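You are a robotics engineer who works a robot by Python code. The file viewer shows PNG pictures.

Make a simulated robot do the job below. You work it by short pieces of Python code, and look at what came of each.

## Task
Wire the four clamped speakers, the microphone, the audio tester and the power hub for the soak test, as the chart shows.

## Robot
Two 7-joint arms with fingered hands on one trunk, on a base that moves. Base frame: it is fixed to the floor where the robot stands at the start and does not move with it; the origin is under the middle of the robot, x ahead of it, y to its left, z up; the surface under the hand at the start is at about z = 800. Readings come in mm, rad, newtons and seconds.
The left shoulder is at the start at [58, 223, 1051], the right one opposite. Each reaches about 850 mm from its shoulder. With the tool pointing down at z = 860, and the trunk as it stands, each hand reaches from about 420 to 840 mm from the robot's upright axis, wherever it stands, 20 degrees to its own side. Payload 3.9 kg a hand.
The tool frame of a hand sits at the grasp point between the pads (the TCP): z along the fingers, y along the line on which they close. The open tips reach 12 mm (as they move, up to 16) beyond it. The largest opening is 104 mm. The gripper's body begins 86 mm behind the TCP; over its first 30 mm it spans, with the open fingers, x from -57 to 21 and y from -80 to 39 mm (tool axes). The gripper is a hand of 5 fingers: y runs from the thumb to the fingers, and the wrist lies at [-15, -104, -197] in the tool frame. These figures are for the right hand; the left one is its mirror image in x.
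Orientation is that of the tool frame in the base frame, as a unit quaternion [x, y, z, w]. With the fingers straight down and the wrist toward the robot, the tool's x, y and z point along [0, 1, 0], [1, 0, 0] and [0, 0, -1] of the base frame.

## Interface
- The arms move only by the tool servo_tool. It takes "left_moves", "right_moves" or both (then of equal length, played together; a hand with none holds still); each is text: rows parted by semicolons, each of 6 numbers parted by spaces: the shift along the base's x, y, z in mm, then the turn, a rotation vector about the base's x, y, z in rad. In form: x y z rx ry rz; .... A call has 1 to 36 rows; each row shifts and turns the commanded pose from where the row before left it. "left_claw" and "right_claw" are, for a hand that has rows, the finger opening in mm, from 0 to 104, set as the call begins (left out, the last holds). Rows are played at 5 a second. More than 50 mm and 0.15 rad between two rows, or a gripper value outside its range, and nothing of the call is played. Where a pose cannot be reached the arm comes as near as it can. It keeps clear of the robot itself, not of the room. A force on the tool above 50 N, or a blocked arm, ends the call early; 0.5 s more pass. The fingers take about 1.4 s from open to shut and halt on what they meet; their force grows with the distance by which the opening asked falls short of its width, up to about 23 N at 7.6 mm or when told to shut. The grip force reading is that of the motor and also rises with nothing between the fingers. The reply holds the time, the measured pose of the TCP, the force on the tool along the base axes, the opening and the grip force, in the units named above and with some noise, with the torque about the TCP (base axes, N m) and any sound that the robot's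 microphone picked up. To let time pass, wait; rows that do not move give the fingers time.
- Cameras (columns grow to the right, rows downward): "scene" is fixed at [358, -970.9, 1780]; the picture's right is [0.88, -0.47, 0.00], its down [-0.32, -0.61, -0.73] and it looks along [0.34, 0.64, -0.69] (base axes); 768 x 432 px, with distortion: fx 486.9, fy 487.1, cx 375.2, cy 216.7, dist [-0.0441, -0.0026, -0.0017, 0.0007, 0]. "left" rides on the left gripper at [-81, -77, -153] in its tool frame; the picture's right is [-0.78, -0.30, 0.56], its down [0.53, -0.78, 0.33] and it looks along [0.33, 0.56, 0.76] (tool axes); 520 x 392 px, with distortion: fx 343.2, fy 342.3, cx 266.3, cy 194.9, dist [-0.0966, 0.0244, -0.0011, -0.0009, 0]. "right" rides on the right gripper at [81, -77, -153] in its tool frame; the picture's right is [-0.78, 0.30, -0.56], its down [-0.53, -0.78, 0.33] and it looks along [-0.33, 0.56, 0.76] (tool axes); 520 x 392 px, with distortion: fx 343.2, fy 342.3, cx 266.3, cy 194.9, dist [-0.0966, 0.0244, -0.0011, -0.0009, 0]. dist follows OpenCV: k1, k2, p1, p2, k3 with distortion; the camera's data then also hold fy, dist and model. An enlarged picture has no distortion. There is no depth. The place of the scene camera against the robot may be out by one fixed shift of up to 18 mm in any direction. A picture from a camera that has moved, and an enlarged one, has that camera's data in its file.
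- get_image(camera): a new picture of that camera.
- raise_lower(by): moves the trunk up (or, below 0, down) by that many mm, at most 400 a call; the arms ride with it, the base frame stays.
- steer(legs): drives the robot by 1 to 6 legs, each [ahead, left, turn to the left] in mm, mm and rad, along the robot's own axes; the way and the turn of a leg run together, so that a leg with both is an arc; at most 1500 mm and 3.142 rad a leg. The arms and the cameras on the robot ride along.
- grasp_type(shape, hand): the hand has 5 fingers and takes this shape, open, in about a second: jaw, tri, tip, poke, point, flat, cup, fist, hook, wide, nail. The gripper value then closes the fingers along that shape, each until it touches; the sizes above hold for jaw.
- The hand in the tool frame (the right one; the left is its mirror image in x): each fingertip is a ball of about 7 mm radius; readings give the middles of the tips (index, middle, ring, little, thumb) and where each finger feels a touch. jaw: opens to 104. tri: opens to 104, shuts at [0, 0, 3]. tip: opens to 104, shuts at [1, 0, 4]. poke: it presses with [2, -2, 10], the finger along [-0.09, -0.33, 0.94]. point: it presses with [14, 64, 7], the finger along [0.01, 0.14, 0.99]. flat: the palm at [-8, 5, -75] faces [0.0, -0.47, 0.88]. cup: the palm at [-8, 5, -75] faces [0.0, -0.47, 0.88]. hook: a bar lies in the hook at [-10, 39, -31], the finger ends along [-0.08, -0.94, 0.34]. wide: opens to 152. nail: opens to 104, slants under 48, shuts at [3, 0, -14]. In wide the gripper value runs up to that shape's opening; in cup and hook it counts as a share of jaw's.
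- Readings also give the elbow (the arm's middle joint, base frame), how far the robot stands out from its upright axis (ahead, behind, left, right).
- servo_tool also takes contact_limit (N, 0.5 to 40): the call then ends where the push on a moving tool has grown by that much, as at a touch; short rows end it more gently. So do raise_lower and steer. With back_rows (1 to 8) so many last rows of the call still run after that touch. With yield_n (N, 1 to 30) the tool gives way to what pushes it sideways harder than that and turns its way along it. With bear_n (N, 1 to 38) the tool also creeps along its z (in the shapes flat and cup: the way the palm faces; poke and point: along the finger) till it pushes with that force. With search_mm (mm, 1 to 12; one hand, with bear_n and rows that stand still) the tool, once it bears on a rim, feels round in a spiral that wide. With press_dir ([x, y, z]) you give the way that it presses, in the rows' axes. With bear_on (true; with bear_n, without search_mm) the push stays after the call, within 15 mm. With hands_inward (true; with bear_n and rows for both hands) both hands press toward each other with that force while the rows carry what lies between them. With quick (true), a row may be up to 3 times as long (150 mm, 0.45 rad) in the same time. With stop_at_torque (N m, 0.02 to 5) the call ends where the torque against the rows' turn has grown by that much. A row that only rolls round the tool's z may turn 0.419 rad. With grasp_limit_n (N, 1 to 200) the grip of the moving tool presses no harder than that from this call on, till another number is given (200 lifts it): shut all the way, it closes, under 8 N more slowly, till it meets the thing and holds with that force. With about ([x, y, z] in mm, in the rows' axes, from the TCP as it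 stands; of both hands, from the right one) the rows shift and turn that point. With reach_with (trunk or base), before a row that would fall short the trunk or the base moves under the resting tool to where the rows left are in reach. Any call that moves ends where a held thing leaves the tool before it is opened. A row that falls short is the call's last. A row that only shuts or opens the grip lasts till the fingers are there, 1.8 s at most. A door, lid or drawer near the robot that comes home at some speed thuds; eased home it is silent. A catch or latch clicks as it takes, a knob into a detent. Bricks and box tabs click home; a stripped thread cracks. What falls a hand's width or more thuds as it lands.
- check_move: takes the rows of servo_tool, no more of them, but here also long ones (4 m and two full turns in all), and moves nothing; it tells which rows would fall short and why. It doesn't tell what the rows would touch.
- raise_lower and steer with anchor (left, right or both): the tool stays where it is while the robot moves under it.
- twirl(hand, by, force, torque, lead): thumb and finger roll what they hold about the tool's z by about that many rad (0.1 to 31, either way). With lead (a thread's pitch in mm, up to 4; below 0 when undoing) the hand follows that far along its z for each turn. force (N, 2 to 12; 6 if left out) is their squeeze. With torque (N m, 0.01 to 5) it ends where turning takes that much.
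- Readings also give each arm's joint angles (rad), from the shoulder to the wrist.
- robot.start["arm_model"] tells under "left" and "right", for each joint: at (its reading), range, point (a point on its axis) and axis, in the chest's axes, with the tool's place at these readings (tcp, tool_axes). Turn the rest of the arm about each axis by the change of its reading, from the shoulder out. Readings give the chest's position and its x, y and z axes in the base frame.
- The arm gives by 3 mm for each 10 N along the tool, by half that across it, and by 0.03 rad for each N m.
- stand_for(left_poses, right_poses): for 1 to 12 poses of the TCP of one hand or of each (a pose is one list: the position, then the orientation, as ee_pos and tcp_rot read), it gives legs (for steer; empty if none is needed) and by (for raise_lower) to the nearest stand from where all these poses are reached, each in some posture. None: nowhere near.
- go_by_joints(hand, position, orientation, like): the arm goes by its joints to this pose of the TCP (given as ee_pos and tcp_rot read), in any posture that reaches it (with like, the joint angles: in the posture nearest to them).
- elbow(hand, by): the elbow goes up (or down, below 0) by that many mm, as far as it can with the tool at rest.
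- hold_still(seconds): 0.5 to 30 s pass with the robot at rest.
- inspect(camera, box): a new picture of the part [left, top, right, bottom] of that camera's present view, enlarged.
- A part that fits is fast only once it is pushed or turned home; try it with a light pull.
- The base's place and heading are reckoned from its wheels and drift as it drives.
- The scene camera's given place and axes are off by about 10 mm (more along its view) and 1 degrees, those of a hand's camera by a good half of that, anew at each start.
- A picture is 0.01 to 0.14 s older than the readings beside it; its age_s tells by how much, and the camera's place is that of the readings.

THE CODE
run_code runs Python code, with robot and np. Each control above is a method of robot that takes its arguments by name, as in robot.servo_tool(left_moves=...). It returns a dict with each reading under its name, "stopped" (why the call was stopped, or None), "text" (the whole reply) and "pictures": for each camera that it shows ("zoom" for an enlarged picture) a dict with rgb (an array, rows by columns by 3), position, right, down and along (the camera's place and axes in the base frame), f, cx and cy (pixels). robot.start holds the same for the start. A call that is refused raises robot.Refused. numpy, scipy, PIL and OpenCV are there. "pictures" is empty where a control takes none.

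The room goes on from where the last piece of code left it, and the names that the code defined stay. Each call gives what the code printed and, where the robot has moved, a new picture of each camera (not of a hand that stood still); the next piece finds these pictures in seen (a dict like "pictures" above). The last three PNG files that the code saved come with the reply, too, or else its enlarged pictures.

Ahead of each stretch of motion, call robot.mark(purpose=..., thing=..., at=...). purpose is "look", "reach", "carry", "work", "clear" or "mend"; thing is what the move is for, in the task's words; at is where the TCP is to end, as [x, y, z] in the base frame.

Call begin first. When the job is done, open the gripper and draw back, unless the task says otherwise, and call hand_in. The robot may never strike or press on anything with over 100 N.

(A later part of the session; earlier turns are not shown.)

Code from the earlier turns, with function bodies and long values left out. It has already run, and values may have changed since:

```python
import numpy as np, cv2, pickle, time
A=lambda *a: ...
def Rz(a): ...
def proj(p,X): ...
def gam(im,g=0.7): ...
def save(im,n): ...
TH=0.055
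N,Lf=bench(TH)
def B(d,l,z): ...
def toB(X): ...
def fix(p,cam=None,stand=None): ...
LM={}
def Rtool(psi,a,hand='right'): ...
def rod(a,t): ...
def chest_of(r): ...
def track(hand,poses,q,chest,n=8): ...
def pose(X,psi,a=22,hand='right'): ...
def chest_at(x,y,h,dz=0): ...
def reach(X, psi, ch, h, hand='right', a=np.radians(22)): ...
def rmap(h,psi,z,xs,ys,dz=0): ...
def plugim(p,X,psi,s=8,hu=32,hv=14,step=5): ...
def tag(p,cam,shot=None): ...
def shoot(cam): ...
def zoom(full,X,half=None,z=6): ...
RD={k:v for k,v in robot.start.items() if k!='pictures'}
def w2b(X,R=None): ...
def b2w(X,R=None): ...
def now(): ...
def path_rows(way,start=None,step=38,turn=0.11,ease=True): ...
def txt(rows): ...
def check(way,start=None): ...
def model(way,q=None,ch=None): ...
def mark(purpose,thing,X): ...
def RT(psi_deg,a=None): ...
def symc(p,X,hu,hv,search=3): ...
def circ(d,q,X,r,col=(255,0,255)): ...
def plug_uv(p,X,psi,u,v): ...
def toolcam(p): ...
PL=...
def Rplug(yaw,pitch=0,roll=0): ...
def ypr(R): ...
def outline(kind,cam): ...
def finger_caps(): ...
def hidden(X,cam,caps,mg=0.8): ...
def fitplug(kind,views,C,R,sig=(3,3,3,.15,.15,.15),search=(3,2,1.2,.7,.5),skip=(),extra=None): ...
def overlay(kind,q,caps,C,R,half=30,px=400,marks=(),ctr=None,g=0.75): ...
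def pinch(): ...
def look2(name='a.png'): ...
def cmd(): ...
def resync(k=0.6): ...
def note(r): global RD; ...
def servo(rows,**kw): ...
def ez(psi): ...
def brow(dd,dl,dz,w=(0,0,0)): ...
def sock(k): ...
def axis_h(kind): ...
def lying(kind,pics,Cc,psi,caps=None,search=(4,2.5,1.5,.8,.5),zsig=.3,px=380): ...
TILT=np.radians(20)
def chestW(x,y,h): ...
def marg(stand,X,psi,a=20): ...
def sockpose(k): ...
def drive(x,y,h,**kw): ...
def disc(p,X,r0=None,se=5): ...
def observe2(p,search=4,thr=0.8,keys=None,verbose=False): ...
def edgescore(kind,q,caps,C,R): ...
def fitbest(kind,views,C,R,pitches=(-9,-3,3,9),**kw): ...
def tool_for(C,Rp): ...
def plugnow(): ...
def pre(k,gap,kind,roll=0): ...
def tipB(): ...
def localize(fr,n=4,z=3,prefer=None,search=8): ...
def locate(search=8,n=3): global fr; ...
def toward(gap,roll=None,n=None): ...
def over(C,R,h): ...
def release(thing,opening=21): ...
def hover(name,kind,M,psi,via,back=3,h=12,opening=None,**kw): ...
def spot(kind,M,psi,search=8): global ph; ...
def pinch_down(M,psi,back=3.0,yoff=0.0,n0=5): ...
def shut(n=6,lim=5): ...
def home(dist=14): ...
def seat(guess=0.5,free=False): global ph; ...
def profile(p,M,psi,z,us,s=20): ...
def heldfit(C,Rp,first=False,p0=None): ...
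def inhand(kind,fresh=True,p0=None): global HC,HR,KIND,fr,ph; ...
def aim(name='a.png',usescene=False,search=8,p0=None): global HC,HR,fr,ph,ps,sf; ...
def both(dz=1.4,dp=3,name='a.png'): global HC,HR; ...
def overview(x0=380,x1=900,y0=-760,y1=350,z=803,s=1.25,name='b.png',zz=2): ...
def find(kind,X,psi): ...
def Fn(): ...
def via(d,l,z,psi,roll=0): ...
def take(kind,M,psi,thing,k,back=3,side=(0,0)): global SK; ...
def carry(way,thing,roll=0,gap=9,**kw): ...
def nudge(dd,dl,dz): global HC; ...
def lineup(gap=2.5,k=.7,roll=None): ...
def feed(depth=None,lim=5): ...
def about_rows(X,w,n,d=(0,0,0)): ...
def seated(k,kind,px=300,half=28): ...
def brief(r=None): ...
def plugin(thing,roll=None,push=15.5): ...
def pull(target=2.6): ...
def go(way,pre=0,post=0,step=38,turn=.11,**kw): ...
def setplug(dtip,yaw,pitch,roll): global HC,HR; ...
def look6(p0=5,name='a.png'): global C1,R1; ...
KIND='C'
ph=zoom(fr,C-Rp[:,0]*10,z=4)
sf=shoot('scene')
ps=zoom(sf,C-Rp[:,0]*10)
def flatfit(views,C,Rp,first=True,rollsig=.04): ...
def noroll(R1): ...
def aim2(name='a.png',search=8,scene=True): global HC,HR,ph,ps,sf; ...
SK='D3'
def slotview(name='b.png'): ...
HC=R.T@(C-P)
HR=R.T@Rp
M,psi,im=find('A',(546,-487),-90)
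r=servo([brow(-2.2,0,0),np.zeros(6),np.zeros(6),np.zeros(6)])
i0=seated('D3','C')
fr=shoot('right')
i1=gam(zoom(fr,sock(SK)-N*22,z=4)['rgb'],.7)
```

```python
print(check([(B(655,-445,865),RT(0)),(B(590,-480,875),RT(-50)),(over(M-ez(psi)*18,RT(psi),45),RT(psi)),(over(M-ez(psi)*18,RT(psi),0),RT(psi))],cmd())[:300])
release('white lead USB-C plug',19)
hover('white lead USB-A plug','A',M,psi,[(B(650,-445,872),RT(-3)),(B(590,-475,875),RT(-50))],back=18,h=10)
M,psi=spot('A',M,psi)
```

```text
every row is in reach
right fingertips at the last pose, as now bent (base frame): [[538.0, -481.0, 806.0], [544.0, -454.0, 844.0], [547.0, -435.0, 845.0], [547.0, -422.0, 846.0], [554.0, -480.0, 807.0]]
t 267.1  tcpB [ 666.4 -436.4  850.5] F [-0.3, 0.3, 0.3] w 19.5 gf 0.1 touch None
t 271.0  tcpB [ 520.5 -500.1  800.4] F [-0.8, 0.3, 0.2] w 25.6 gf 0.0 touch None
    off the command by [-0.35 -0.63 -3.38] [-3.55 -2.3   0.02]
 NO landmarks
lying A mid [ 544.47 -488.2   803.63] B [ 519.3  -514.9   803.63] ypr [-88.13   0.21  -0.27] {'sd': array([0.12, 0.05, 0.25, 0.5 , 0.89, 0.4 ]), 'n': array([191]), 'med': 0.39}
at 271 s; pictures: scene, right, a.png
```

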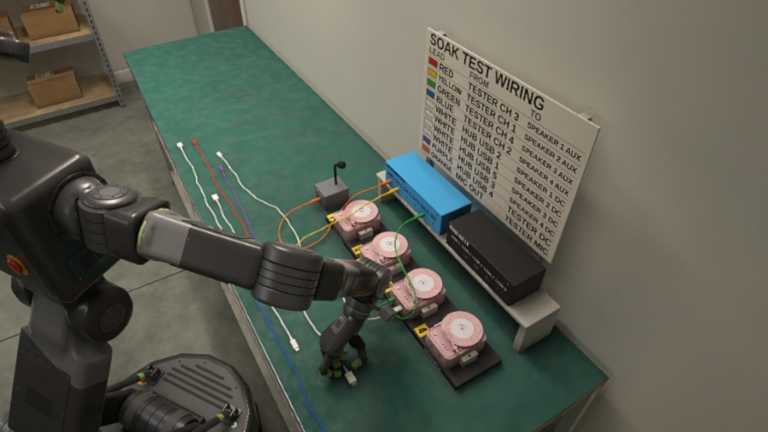

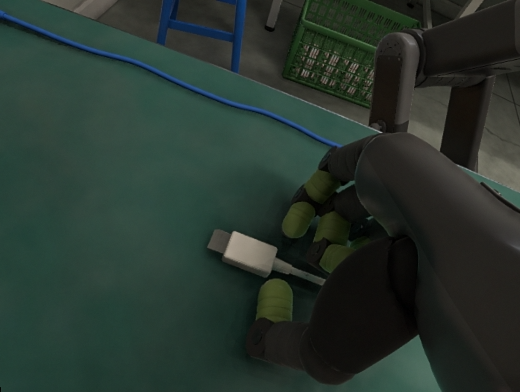

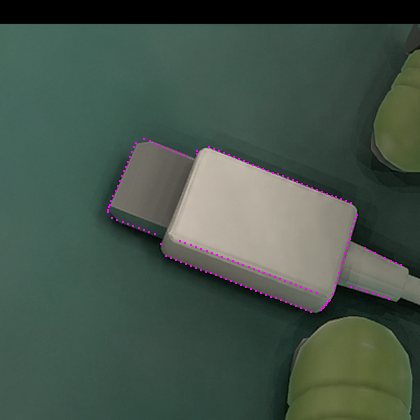

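```python
src='''
def noroll(R1):
    P,R=now(); Rn=R@Rtool(0,TILT).T; a=np.radians(ypr(Rn.T@R1)); return Rn@Rplug(a[0],a[1],0 if KIND=='C' and abs(a[2]+.085)<.035 else a[2]+(.085 if KIND=='C' else 0))
def inhand2(kind,scene=True):
    global HC,HR,fr,ph,KIND,sf,ps
    KIND=kind; P,R=now(); fr=shoot('right'); ft=A(RD['right_fingertips']); Rp=R@Rtool(0,TILT).T; C=P+R@((ft[0]+ft[4])/2)-Rp@A(-30.5,.8,6)
    ph=zoom(fr,C-Rp[:,0]*12,z=4); caps=finger_caps(); C1,R1,inf,b=flatfit([(fix(ph),caps)],C,Rp)
    HC=R.T@(C1-P); HR=R.T@noroll(R1); print('in hand',HC,ypr(Rtool(0,TILT)@R.T@R1),'balls',b,inf['n'],inf['med'])
    return overlay(kind,fix(ph),caps,C1,R1,27,480,ctr=C1-R1[:,0]*14,g=.7)
def take2(kind,M,psi,thing,k,back=17.8,side=(0,0)):
    global SK
    pinch_down(M,psi,back,n0=4); r=shut(7); SK=k
    assert r['right_finger_force']>3 and r.get('right_touch'),'no hold'
    mark('carry',thing,sock(k)-N*40)
    r=servo([brow(0,0,5),brow(side[0]*.1,side[1]*.1,8),brow(side[0]*.4,side[1]*.4,8),brow(side[0]*.5,side[1]*.5,8)],right_claw=0,grasp_limit_n=13)
    save(inhand2(kind),'b.png')
    assert r.get('right_touch') and r['right_touch'][0] and r['right_touch'][4],'lost'
'''
open('lib11.py','a').write(src); exec(src)
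take2('A',M,psi,'white lead USB-A plug','U5')
```

```text
t 272.6  tcpB [ 520.2 -499.7  794.1] F [0.43, 0.22, 1.07] w 26.4 gf 0.1 touch {0: [-1.8, 14.3, -8.8], 4: [-2.2, -23.3, -7.4]}
    pinch off target [ 0.12 -1.04 -0.29]
t 274.6  tcpB [ 519.  -499.6  792.4] F [0.42, 0.28, 3.47] w 9.1 gf 3.5 touch {0: [4.1, 7.7, -6.4], 4: [4.7, -10.6, -8.2]}
    [3.9, 10.2, -13.5] [2.5, -15.1, -15.8]
t 275.9  tcpB [ 520.3 -498.9  821.5] F [-0.1, -0.3, 0.1] w 7.5 gf 5.6 touch {0: [8.4, 6.0, -5.2], 4: [6.6, -9.7, -7.2]}
    off the command by [1.55 0.97 2.18] [0. 0. 0.]
in hand [30.76 -2.35  3.49] [ 6.29 -2.16 -2.92] balls [-31.65   2.97   5.88] [189] 0.22
at 276 s; pictures: scene, right, b.png
```

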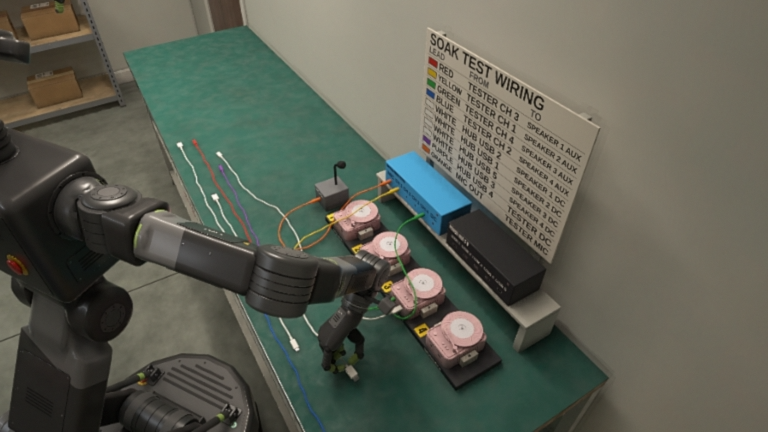

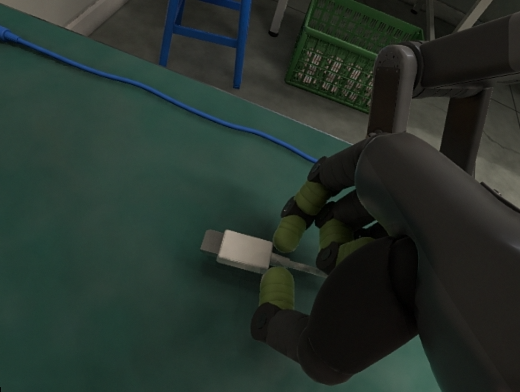

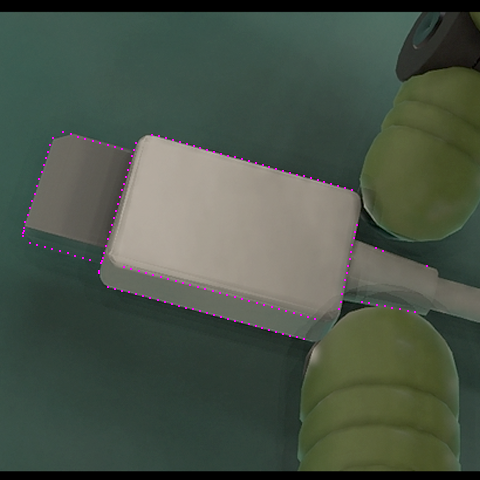

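```python
carry([via(545,-570,855,-55),via(650,-585,922,-10),via(760,-566,932,2)],'white lead USB-A plug',gap=6)
aim2(search=8); slotview()
```

```text
every row is in reach
t 277.3 STOP stopped in row 5 (right hand): the held  tcpB [ 526.3 -531.6  837. ] F [0.6, 0.0, -1.4] w 0.1 gf 4.5 touch None
 NO landmarks
 1 cam: tip [-330.11   -7.61  -80.96] ypr [-73.76   2.02  -7.19] balls [-31.38  -4.89   6.25] [90] 0.34
 2 cam: tip [-332.25   -2.4   -81.93] ypr [-70.29  -0.13   0.33] balls [-26.16  -1.28   6.26] [34  0] 1.01
 in hand [25.76 -4.23  1.47] [ 2.96 -1.24 -1.8 ] cmd-meas [0. 0. 0.]
at 277 s; pictures: scene, right, a.png, b.png
```

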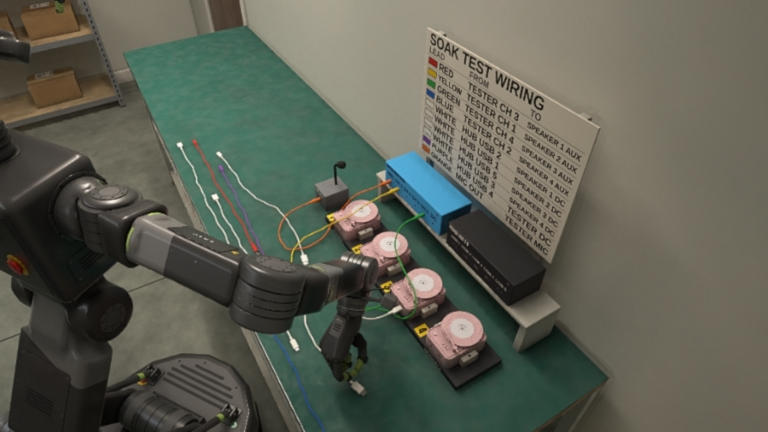

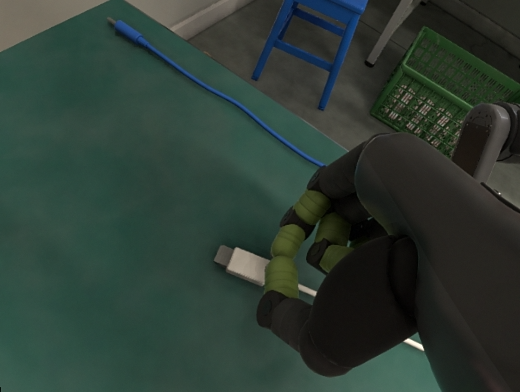

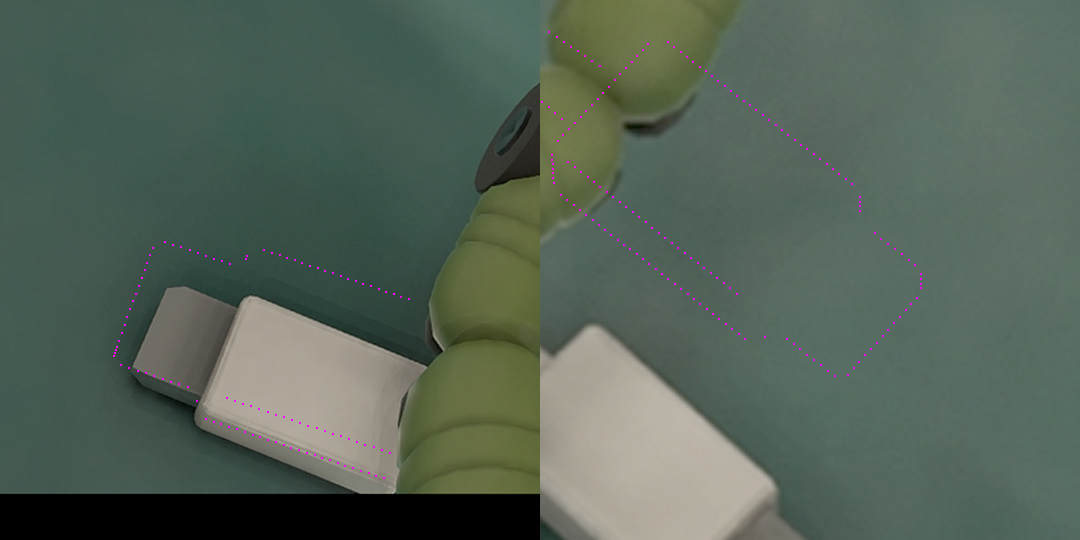

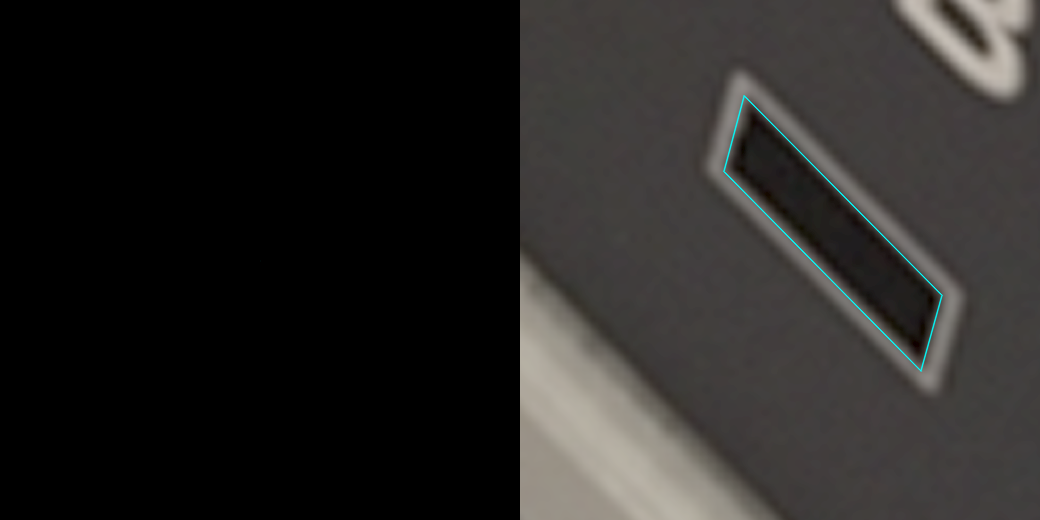

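```python
print(RD['right_fingertips'])
sf=shoot('scene'); X=now()[0]; 
u=A(358,388); q=fix(sf)
best=None
for x in np.arange(500,620,2.):
    for y in np.arange(-600,-460,2.):
        e=np.linalg.norm(proj(q,A(x,y,804))-u)
        if best is None or e<best[0]: best=(e,x,y)
print(best)
M,psi,im=find('A',best[1:],-72)
ph=zoom(fr,A(M[0],M[1],805),z=3.3); M,psi,im2=lying('A',[ph],M,psi,search=(4,2.5,1.5,.8,.5),px=360); save(np.hstack([im,im2]),'a.png')
```

```text
[[4.8, 4.1, -12.9], [-9.0, -3.3, -47.8], [-25.5, -7.3, -55.1], [-36.4, -8.8, -62.2], [2.7, -7.7, -14.8]]
(np.float64(0.4490095623277186), np.float64(550.0), np.float64(-518.0))
lying A mid [ 548.63 -516.55  803.17] B [ 522.03 -543.41  803.17] ypr [-72.08   2.67   3.01] {'sd': array([0.11, 0.19, 0.3 , 0.7 , 0.84, 0.35]), 'n': array([185]), 'med': 0.33}
lying A mid [ 548.44 -516.97  803.74] B [ 521.82 -543.83  803.74] ypr [-71.25   0.13  -3.66] {'sd': array([0.11, 0.09, 0.29, 0.55, 1.08, 0.37]), 'n': array([149]), 'med': 0.32}
at 277 s; pictures: a.png
```

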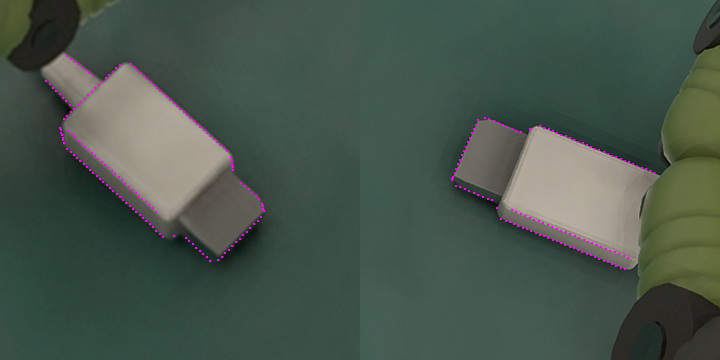

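```python
R=RT(psi); Cg=M-ez(psi)*8; mark('mend','white lead USB-A plug',over(Cg,R,0))
go([(over(Cg,R,26),R),(over(Cg,R,12),R)],pre=1,post=1,step=14,right_claw=26)
M,psi=spot('A',M,psi)
pinch_down(M,psi,8,n0=4); r=shut(7); SK='U5'; KIND='A'
fr=shoot('right'); i0=gam(zoom(fr,now()[0]+now()[1]@A(5,-2,-7),z=4)['rgb'],.7)
mark('carry','white lead USB-A plug',sock(SK)-N*40)
r=servo([brow(0,0,5),brow(0,0,8),brow(0,-2,8),np.zeros(6)],right_claw=0,grasp_limit_n=13); print(r['right_fingertips'][0],r['right_fingertips'][4])
i1=inhand('A'); save(np.hstack([i0,cv2.resize(i1,(392,392))]),'b.png')
P,R=now(); C,Rp=plugnow(); print([Rp.T@(P+R@A(RD['right_fingertips'][i])-C) for i in (0,4)])
```

```text
t 279.1  tcpB [ 519.7 -539.9  808.8] F [0.1, -0.5, -0.7] w 25.8 gf 0.1 touch None
    off the command by [-0.12 -1.09  3.02] [-0.67  0.93 -2.69]
 NO landmarks
lying A mid [ 548.92 -516.53  803.5 ] B [ 522.32 -543.41  803.5 ] ypr [-71.03   0.47   0.26] {'sd': array([0.12, 0.08, 0.26, 0.55, 1.01, 0.47]), 'n': array([141]), 'med': 0.38}
t 280.4  tcpB [ 519.8 -539.3  792.6] F [0.57, -0.35, 1.01] w 26.8 gf 0.1 touch {0: [-2.5, 15.0, -8.0], 4: [-2.4, -22.7, -7.6]}
    pinch off target [0.26 0.81 1.35]
t 282.2  tcpB [ 519.7 -539.2  792.7] F [0.6, -0.07, 2.88] w 11.8 gf 4.8 touch {0: [0.7, 8.1, -10.8], 4: [2.2, -8.4, -13.8]}
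    [2.9, 12.1, -14.5] [2.5, -14.5, -14.5]
t 283.2  tcpB [ 520.2 -541.   814.4] F [-0.3, 0.0, -0.6] w 11.4 gf 5.6 touch {0: [1.0, 7.1, -11.4], 4: [2.3, -9.2, -13.4]}
    off the command by [0.79 0.16 2.43] [ 0.24 -3.03 -0.67]
[3.0, 12.4, -13.5] [3.3, -13.6, -15.0]
in hand [20.93 -0.85 -2.69] mid [ 8.83 -1.11 -7.44] ypr vs nominal [-1.15 -1.46 -9.69] {'sd': array([0.24, 0.12, 0.48, 2.62, 2.9 , 0.64]), 'n': array([94]), 'med': 0.37}
[array([-20.37, -14.05,   1.16]), array([-21.16,  11.31,   7.01])]
at 283 s; pictures: scene, right, a.png, b.png
```

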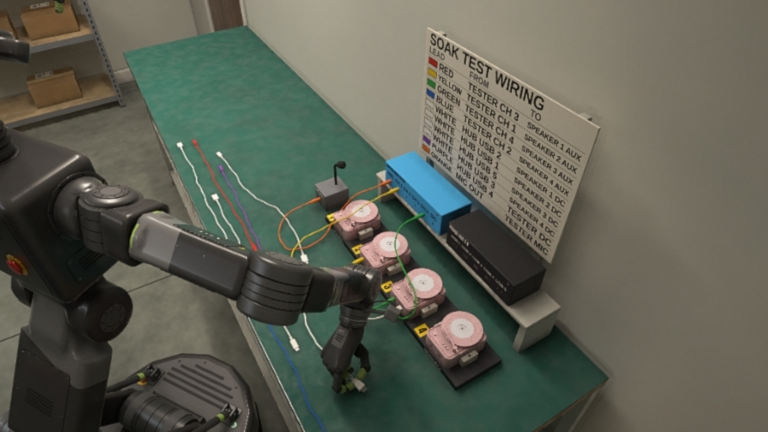

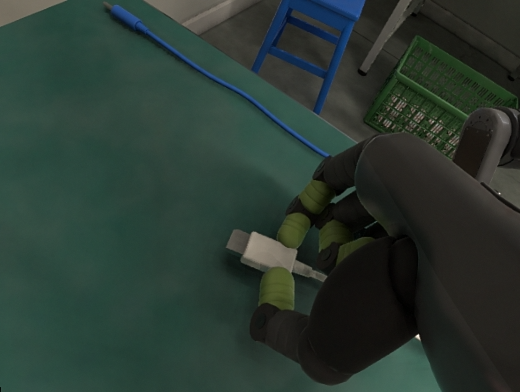

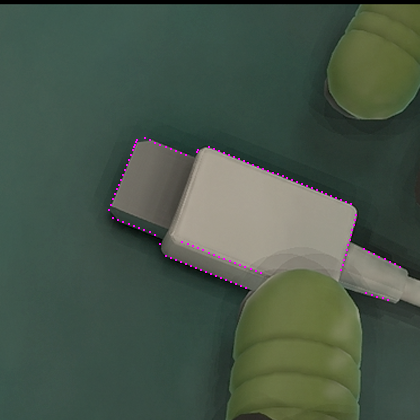

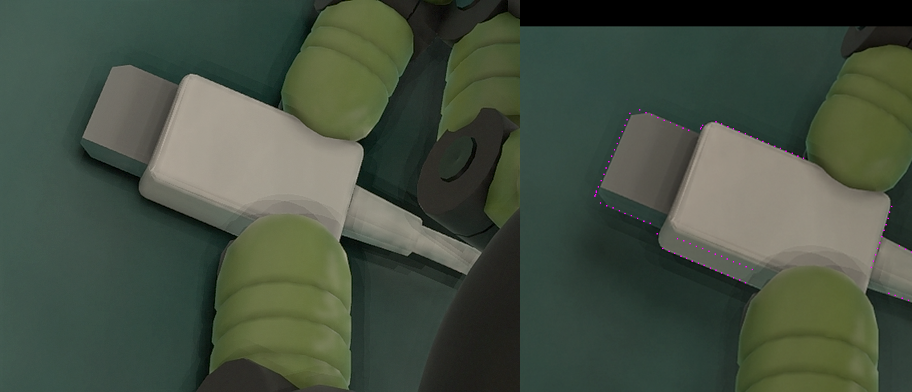

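```python
src='''
BZ={'A':4.6,'C':5.8}
def flatfit(views,C,Rp,first=True,rollsig=3):
    """fit a held flat plug"""
    P,R=now(); ft=A(RD['right_fingertips']); bm=P+R@((ft[0]+ft[4])/2); Rn=R@Rtool(0,TILT).T; r0=ypr(Rn.T@Rp)[2]
    def mk(rs,r0):
        def ex(C,Rp):
            b=Rp.T@(bm-C); a=ypr(Rn.T@Rp); return [(b[1]-.2)/1.2,(b[2]-BZ[KIND])/1.0,a[1]/4,(a[2]-r0)/rs]
        return ex
    C1,R1,inf=fitplug(KIND,views,C,Rp,sig=(5,4,4,.2,.2,.2),search=((3,) if first else ())+(2,1.2,.7),extra=mk(.3,r0),skip=[(i,'edge') for i in range(2)])
    C1,R1,inf=fitplug(KIND,views,C1,R1,sig=(5,4,4,.2,.2,.2),search=(.8,.6,.5),extra=mk(rollsig,r0))
    return C1,R1,inf,R1.T@(bm-C1)
def inhand2(kind,back=8,fresh=True):
    global HC,HR,fr,ph,KIND,sf,ps
    KIND=kind; P,R=now(); fr=shoot('right'); ft=A(RD['right_fingertips']); Rp=R@Rtool(0,TILT).T; C=P+R@((ft[0]+ft[4])/2)-Rp@A(-13-back,.2,BZ[kind])
    ph=zoom(fr,C-Rp[:,0]*12,z=4); caps=finger_caps(); C1,R1,inf,b=flatfit([(fix(ph),caps)],C,Rp)
    HC=R.T@(C1-P); HR=R.T@noroll(R1); print('in hand',HC,ypr(Rtool(0,TILT)@R.T@R1),'balls',b,inf['n'],inf['med'])
    return overlay(kind,fix(ph),caps,C1,R1,27,480,ctr=C1-R1[:,0]*14,g=.7)
def take2(kind,M,psi,thing,k,back=8,side=(0,0)):
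    global SK
    pinch_down(M,psi,back,n0=4); r=shut(7); SK=k
    assert r['right_finger_force']>3 and r.get('right_touch'),'no hold'
    mark('carry',thing,sock(k)-N*40)
    r=servo([brow(0,0,5),brow(side[0]*.1,side[1]*.1,8),brow(side[0]*.4,side[1]*.4,8),brow(side[0]*.5,side[1]*.5,8)],right_claw=0,grasp_limit_n=13)
    save(inhand2(kind,back),'b.png')
    assert r.get('right_touch') and r['right_touch'][0] and r['right_touch'][4],'lost'
'''
open('lib11.py','a').write(src); exec(src)
save(inhand2('A',8),'c.png')
assert abs(ypr(Rtool(0,TILT)@HR)).max()<6
r=carry([via(560,-575,858,-45),via(655,-585,922,-10),via(760,-566,932,2)],'white lead USB-A plug',gap=6)
if not r['stopped']: aim2(search=8); slotview()
```

```text
in hand [20.58 -0.56 -2.18] [-0.91 -0.67 -2.82] balls [-20.57  -0.54   5.12] [119] 0.26
every row is in reach
t 287.3  tcpB [ 839.1 -560.3  921.4] F [0.46, 0.01, 0.27] w 11.1 gf 6.1 touch {0: [1.2, 7.4, -10.6], 4: [0.8, -8.9, -13.1]}
    off the command by [0.47 0.6  3.81] [ 5.17 -3.77 -1.51]
 NO landmarks
 1 cam: tip [-4.35  1.    3.04] ypr [ 0.55 -2.51 -0.13] balls [-22.02  -0.73   4.51] [100] 0.3
 2 cam: tip [-4.35  1.    3.04] ypr [ 0.55 -2.51 -0.13] balls [-22.02  -0.73   4.51] [100   0] 0.3
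 in hand [21.56 -0.92 -1.33] [-0.43 -3.43 -3.24] cmd-meas [-0.49 -0.58 -3.81]
at 287 s; pictures: scene, right, c.png, a.png, b.png
```

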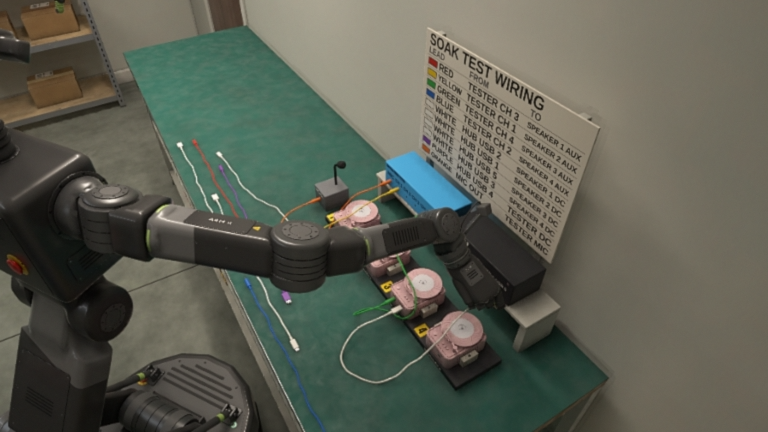

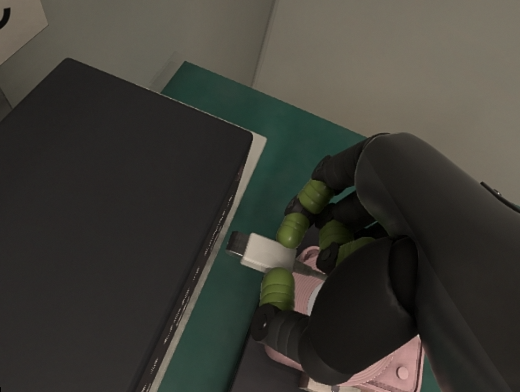

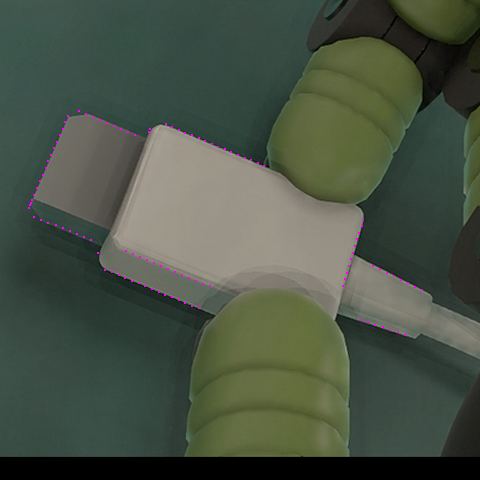

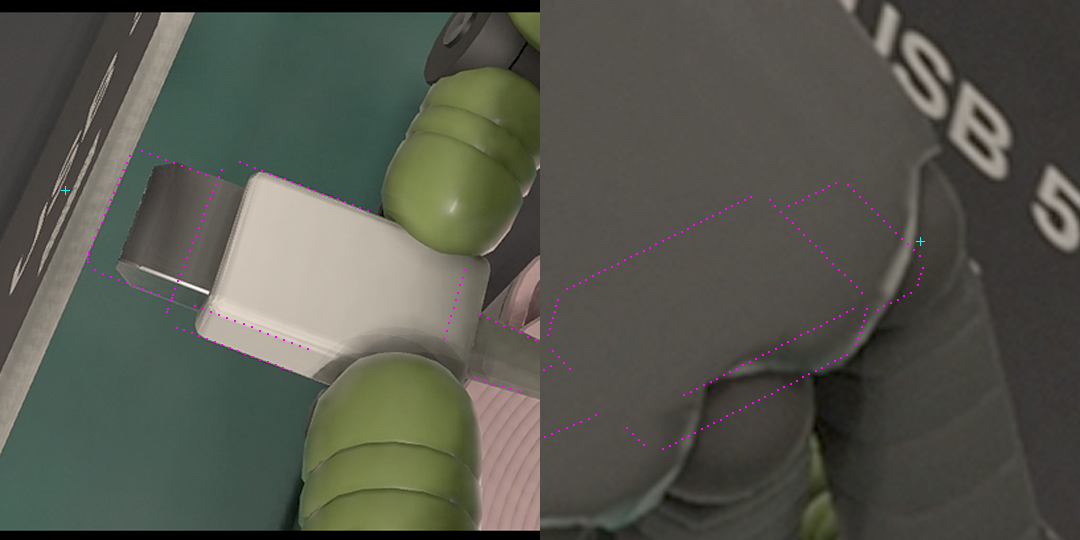

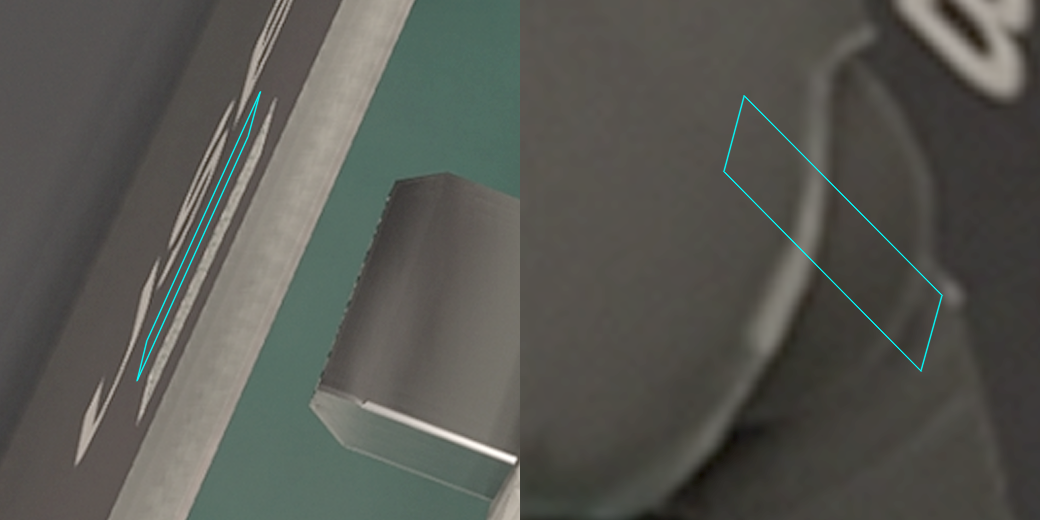

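```python
src='''
def flatbest(views,C,Rp,starts=(0,-2.5,2.5,-5)):
    out=[]
    for s in starts:
        try: o=flatfit(views,C+Rp[:,0]*s,Rp)
        except Exception as e: continue
        out.append((edgescore(KIND,views[0][0],views[0][1],o[0],o[1]),)+o)
    out.sort(key=lambda o:-o[0]); return out[0][1:]
def aim2(name='a.png',search=8,scene=True,loc=True):
    global ph,ps,HC,HR,sf
    if loc: locate(search)
    C,Rp=plugnow(); ph=zoom(fr,C-N*8,z=4); sf=shoot('scene'); ps=zoom(sf,C); caps=finger_caps(); P,R=now()
    C1,R1,inf,b=flatbest([(fix(ph),caps)],C,Rp)
    for i in range(1+scene):
        if i: C1,R1,inf,b=flatfit([(fix(ph),caps),(fix(ps),caps)],C1,R1,first=False)
        print(' %d cam: tip'%(i+1),toB(C1+R1[:,0]*PL[KIND]['pl'])-toB(sock(SK)),'ypr',ypr(Rz(-TH)@R1),'balls',b,inf['n'],inf['med'])
    HC=R.T@(C1-P); HR=R.T@noroll(R1); print(' in hand',HC,ypr(Rtool(0,TILT)@HR),'cmd-meas',toB(cmd()[0]-P))
    save(np.hstack([overlay(KIND,fix(ph),caps,C1,R1,27,540,[sock(SK)],ctr=C1-N*8,g=.7),overlay(KIND,fix(ps),[],C1,R1,27,540,[sock(SK)],ctr=C1,g=.6)][:2 if scene else 1]),name)
'''
open('lib11.py','a').write(src); exec(src)
aim2(scene=False,loc=False)
print({k:(toB(v['X']).round(1),v['kind']) for k,v in LM.items() if toB(v['X'])[1]<-380 and toB(v['X'])[0]>850})
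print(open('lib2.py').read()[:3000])
```

```text
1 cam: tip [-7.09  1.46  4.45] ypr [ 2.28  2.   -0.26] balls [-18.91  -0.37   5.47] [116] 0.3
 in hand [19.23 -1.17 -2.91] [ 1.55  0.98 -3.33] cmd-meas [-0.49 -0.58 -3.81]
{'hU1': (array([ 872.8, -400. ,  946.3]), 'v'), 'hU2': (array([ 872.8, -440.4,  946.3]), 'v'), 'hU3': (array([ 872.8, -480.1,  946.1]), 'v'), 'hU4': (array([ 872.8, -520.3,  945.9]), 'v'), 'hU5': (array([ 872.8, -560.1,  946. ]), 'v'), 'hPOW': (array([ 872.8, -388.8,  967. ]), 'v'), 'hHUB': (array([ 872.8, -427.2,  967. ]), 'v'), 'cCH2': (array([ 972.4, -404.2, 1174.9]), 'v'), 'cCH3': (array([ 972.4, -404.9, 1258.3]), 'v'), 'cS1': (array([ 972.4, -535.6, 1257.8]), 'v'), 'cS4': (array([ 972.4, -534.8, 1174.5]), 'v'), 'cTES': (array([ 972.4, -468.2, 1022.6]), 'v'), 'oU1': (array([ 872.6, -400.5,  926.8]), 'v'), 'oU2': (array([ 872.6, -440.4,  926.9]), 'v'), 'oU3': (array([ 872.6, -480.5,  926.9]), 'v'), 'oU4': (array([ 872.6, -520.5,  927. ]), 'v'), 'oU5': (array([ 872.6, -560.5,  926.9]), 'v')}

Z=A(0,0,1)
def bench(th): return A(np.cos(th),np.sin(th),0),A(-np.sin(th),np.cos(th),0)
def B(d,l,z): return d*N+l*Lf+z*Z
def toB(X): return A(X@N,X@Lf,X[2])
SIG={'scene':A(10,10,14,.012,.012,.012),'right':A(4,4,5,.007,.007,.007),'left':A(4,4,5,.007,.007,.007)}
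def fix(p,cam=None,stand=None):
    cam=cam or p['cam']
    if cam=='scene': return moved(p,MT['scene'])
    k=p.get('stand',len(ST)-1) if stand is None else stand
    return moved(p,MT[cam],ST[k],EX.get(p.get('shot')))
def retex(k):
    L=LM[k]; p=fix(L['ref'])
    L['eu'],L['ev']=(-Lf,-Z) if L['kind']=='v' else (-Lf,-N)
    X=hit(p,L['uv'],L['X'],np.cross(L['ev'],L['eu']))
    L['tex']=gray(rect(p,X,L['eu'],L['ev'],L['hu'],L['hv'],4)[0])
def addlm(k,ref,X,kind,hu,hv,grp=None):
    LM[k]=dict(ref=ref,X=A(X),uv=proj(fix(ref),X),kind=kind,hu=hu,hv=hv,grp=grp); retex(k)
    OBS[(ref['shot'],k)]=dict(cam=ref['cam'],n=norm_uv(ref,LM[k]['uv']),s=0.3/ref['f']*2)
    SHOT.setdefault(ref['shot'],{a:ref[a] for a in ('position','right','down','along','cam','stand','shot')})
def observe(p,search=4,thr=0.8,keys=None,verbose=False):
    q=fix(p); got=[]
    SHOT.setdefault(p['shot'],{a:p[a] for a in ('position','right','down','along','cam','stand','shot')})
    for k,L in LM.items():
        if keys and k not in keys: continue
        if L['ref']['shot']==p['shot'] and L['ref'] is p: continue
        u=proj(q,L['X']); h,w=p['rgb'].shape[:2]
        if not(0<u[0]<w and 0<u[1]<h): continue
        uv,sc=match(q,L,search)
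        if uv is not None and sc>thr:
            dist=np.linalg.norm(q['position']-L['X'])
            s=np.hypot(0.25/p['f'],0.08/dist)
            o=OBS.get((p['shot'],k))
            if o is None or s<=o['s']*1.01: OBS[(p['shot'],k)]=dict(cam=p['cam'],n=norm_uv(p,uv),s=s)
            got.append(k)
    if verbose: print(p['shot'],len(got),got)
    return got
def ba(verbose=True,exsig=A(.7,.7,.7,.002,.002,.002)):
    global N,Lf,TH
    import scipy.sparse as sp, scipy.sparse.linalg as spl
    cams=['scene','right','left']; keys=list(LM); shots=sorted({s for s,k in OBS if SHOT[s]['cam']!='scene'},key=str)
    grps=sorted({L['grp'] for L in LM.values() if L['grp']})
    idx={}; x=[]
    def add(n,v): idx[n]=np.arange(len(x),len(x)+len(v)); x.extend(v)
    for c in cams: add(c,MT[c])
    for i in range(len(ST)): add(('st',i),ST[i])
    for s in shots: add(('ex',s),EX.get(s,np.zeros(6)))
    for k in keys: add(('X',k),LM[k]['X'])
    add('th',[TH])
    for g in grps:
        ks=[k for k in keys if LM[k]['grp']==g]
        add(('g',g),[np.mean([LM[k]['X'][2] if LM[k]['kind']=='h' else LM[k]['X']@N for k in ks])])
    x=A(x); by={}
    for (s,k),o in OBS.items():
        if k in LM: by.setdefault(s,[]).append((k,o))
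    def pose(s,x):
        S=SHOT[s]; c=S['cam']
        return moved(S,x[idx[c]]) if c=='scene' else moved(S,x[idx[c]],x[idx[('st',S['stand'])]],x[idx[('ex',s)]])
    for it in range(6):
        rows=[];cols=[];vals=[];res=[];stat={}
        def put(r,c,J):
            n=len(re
at 287 s; pictures: a.png
```

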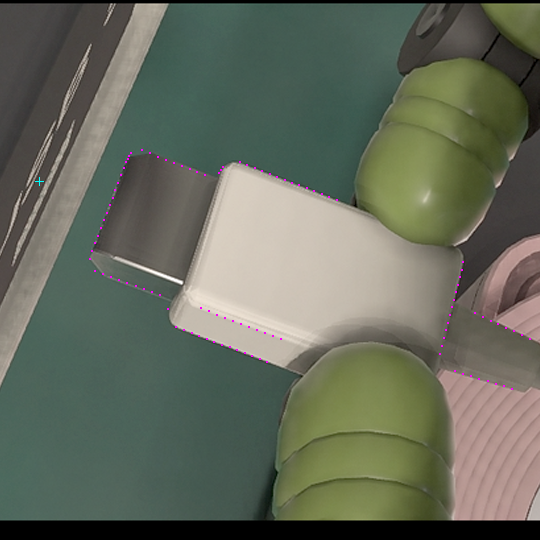

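```python
nudge(.4,-.7,.5)
mark('work','white lead USB-A plug into hub USB 5',pre(SK,-9.5,'A')[0])
lineup(gap=3,k=.6)
fr=shoot('right'); t0=tipB(); H0=HC.copy()
aim2(scene=False,loc=False); slotview()
```

```text
tip [-6.69  0.76  4.95]
t 288.1  tcpB [ 843.4 -558.6  918.6] F [-0.4, 0.5, -0.5] w 11.2 gf 5.9 touch {0: [1.5, 6.2, -11.3], 4: [0.9, -8.8, -13.4]}
    off the command by [1.06 1.68 2.73] [ 1.27 -3.41 -3.64]
   tip [-2.07  1.39  1.19] cmd-meas [-1.12 -1.64 -2.73]
 1 cam: tip [-2.07  0.5  -0.16] ypr [-0.6  -1.   -0.03] balls [-19.41   1.     5.85] [120] 0.29
 in hand [19.44  0.38 -2.18] [ 1.01  0.05 -3.14] cmd-meas [-1.12 -1.64 -2.73]
at 288 s; pictures: scene, right, a.png, b.png
```

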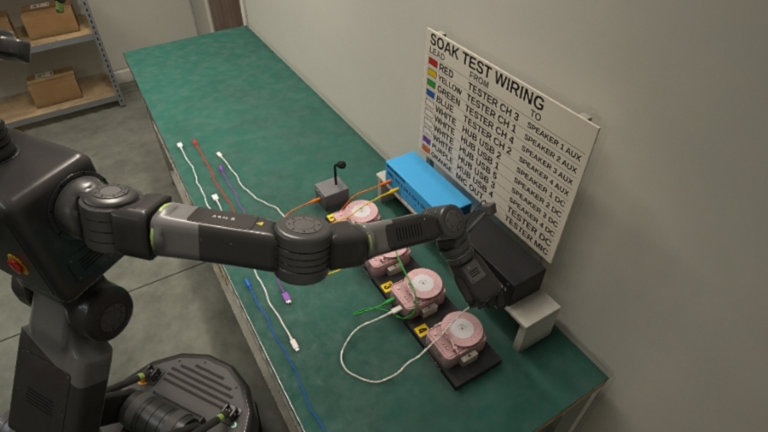

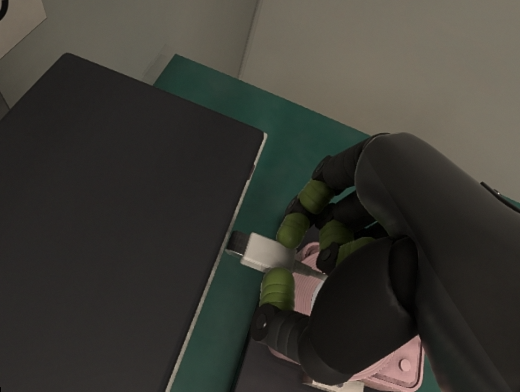

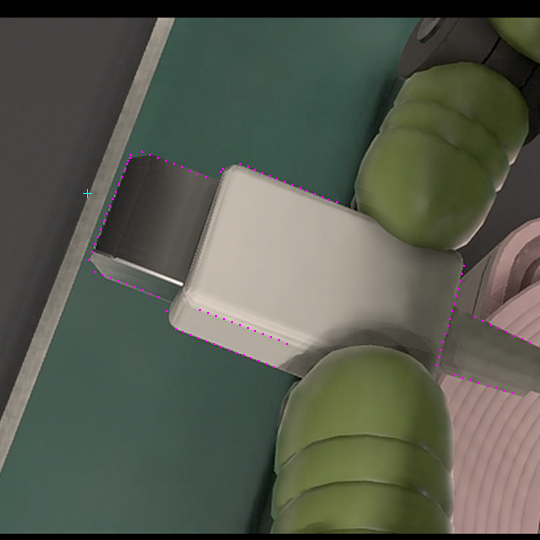

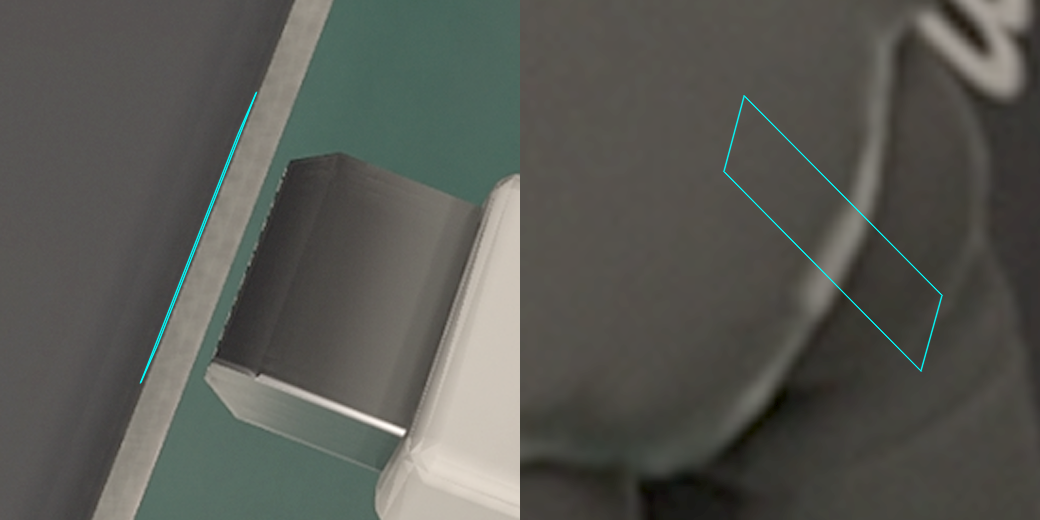

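```python
r=servo([brow(2,.15,0)]*2+[brow(2,0,0)]*4,contact_limit=4); print(tipB())
fr=shoot('right'); aim2(scene=False,loc=False)
```

```text
t 289.8 STOP stopped in row 6 (right hand): the force tcpB [ 849.8 -560.1  918.4] F [-2.9, -0.2, 0.1] w 10.7 gf 11.1 touch {0: [2.1, 6.6, -10.8], 4: [0.5, -9.1, -12.1]}
[ 4.37 -0.97 -0.31]
 1 cam: tip [ 3.23  0.38 -0.28] ypr [ 0.97 -2.59 -0.88] balls [-18.09   0.67   4.89] [89] 0.18
 in hand [18.44 -0.72 -2.8 ] [ 2.36 -1.74 -4.11] cmd-meas [ 1.74  0.06 -0.06]
at 290 s; pictures: scene, right, a.png
```

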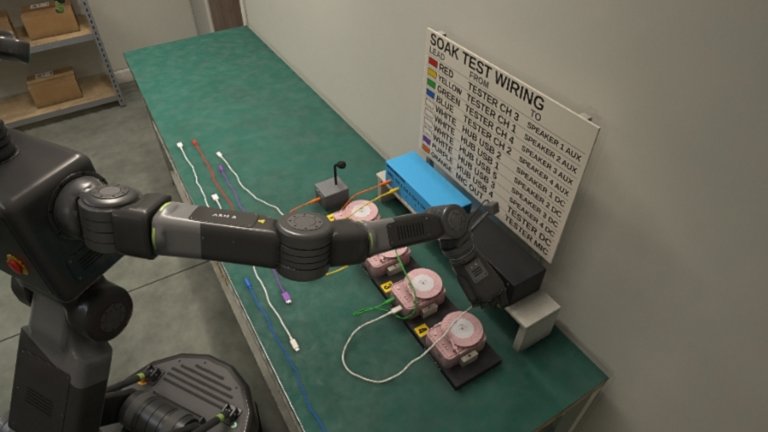

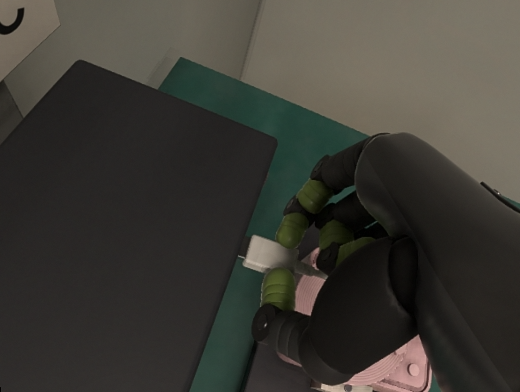

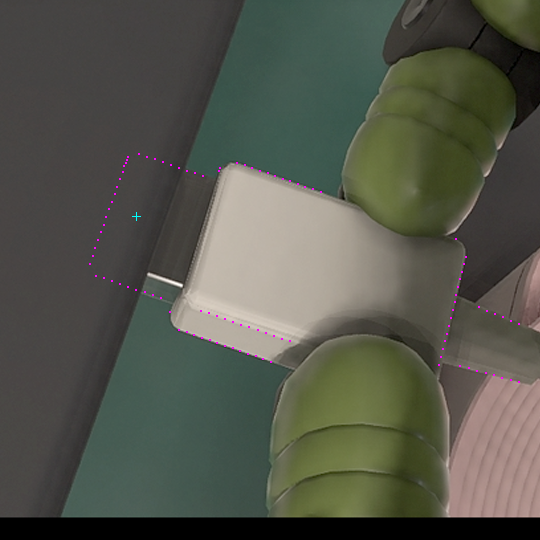

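```python
r=servo([brow(2,0,.3),brow(3,0,.4),brow(3,0,.3),brow(3,0,0),np.zeros(6),np.zeros(6)],right_claw=0,grasp_limit_n=200); print(r['right_force'],tipB())
fr=shoot('right'); aim2(scene=False,loc=False)
```

```text
t 291.0  tcpB [ 856.6 -563.   920.2] F [-14.36, 0.05, 0.03] w 9.8 gf 22.9 touch {0: [0.7, 7.7, -9.2], 4: [2.1, -9.5, -11.3]}
    off the command by [-5.83 -3.19  0.86] [-5.58  2.03 -2.91]
[-15.1, 0.8, 0.6] [10.06 -2.58  1.47]
 1 cam: tip [ 6.37  0.82 -1.12] ypr [ 6.68 -4.52 -3.07] balls [-17.03   0.05   5.15] [69] 0.33
 in hand [14.18 -2.92 -1.71] [ 8.14 -3.83 -6.07] cmd-meas [ 5.94  2.99 -0.86]
at 291 s; pictures: scene, right, a.png
```

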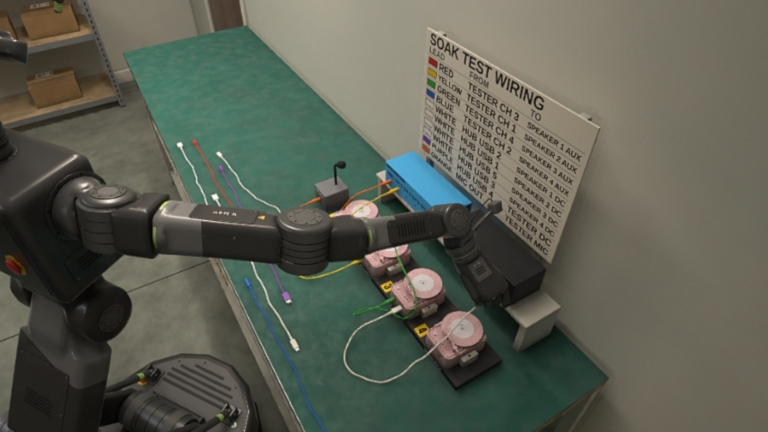

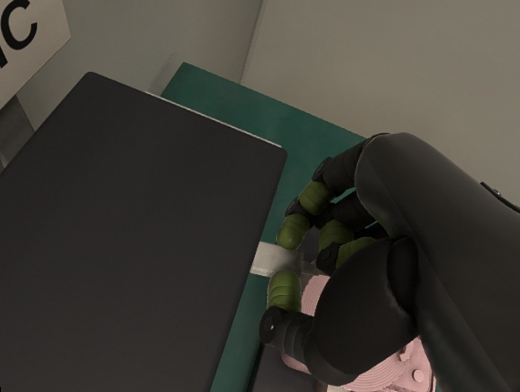

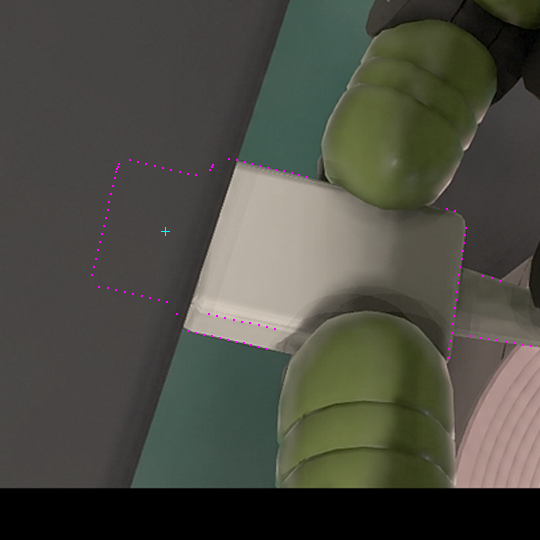

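```python
r=servo([brow(.5,2.2,-1.0),brow(1.8,1.0,-.3),brow(1.8,.3,0),np.zeros(6),np.zeros(6)]); print(r['right_force'],tipB())
fr=shoot('right'); aim2(scene=False,loc=False)
```

```text
t 292.1  tcpB [ 860.6 -561.   917.3] F [-13.78, -1.01, 0.41] w 9.7 gf 22.7 touch {0: [0.1, 7.2, -9.7], 4: [-0.9, -9.1, -11.7]}
    heard: snap
    off the command by [-5.91 -4.63 -0.74] [-6.9  -1.8  -7.29]
[-13.9, -0.6, 0.9] [10.33  2.79 -3.94]
 1 cam: tip [11.33  0.13 -1.44] ypr [-0.5  -1.83 -2.3 ] balls [-17.09  -0.26   4.75] [43] 0.26
 in hand [15.8  -1.54 -3.44] [ 1.36 -1.01 -5.11] cmd-meas [6.07 4.43 0.74]
at 292 s; pictures: scene, right, a.png
```

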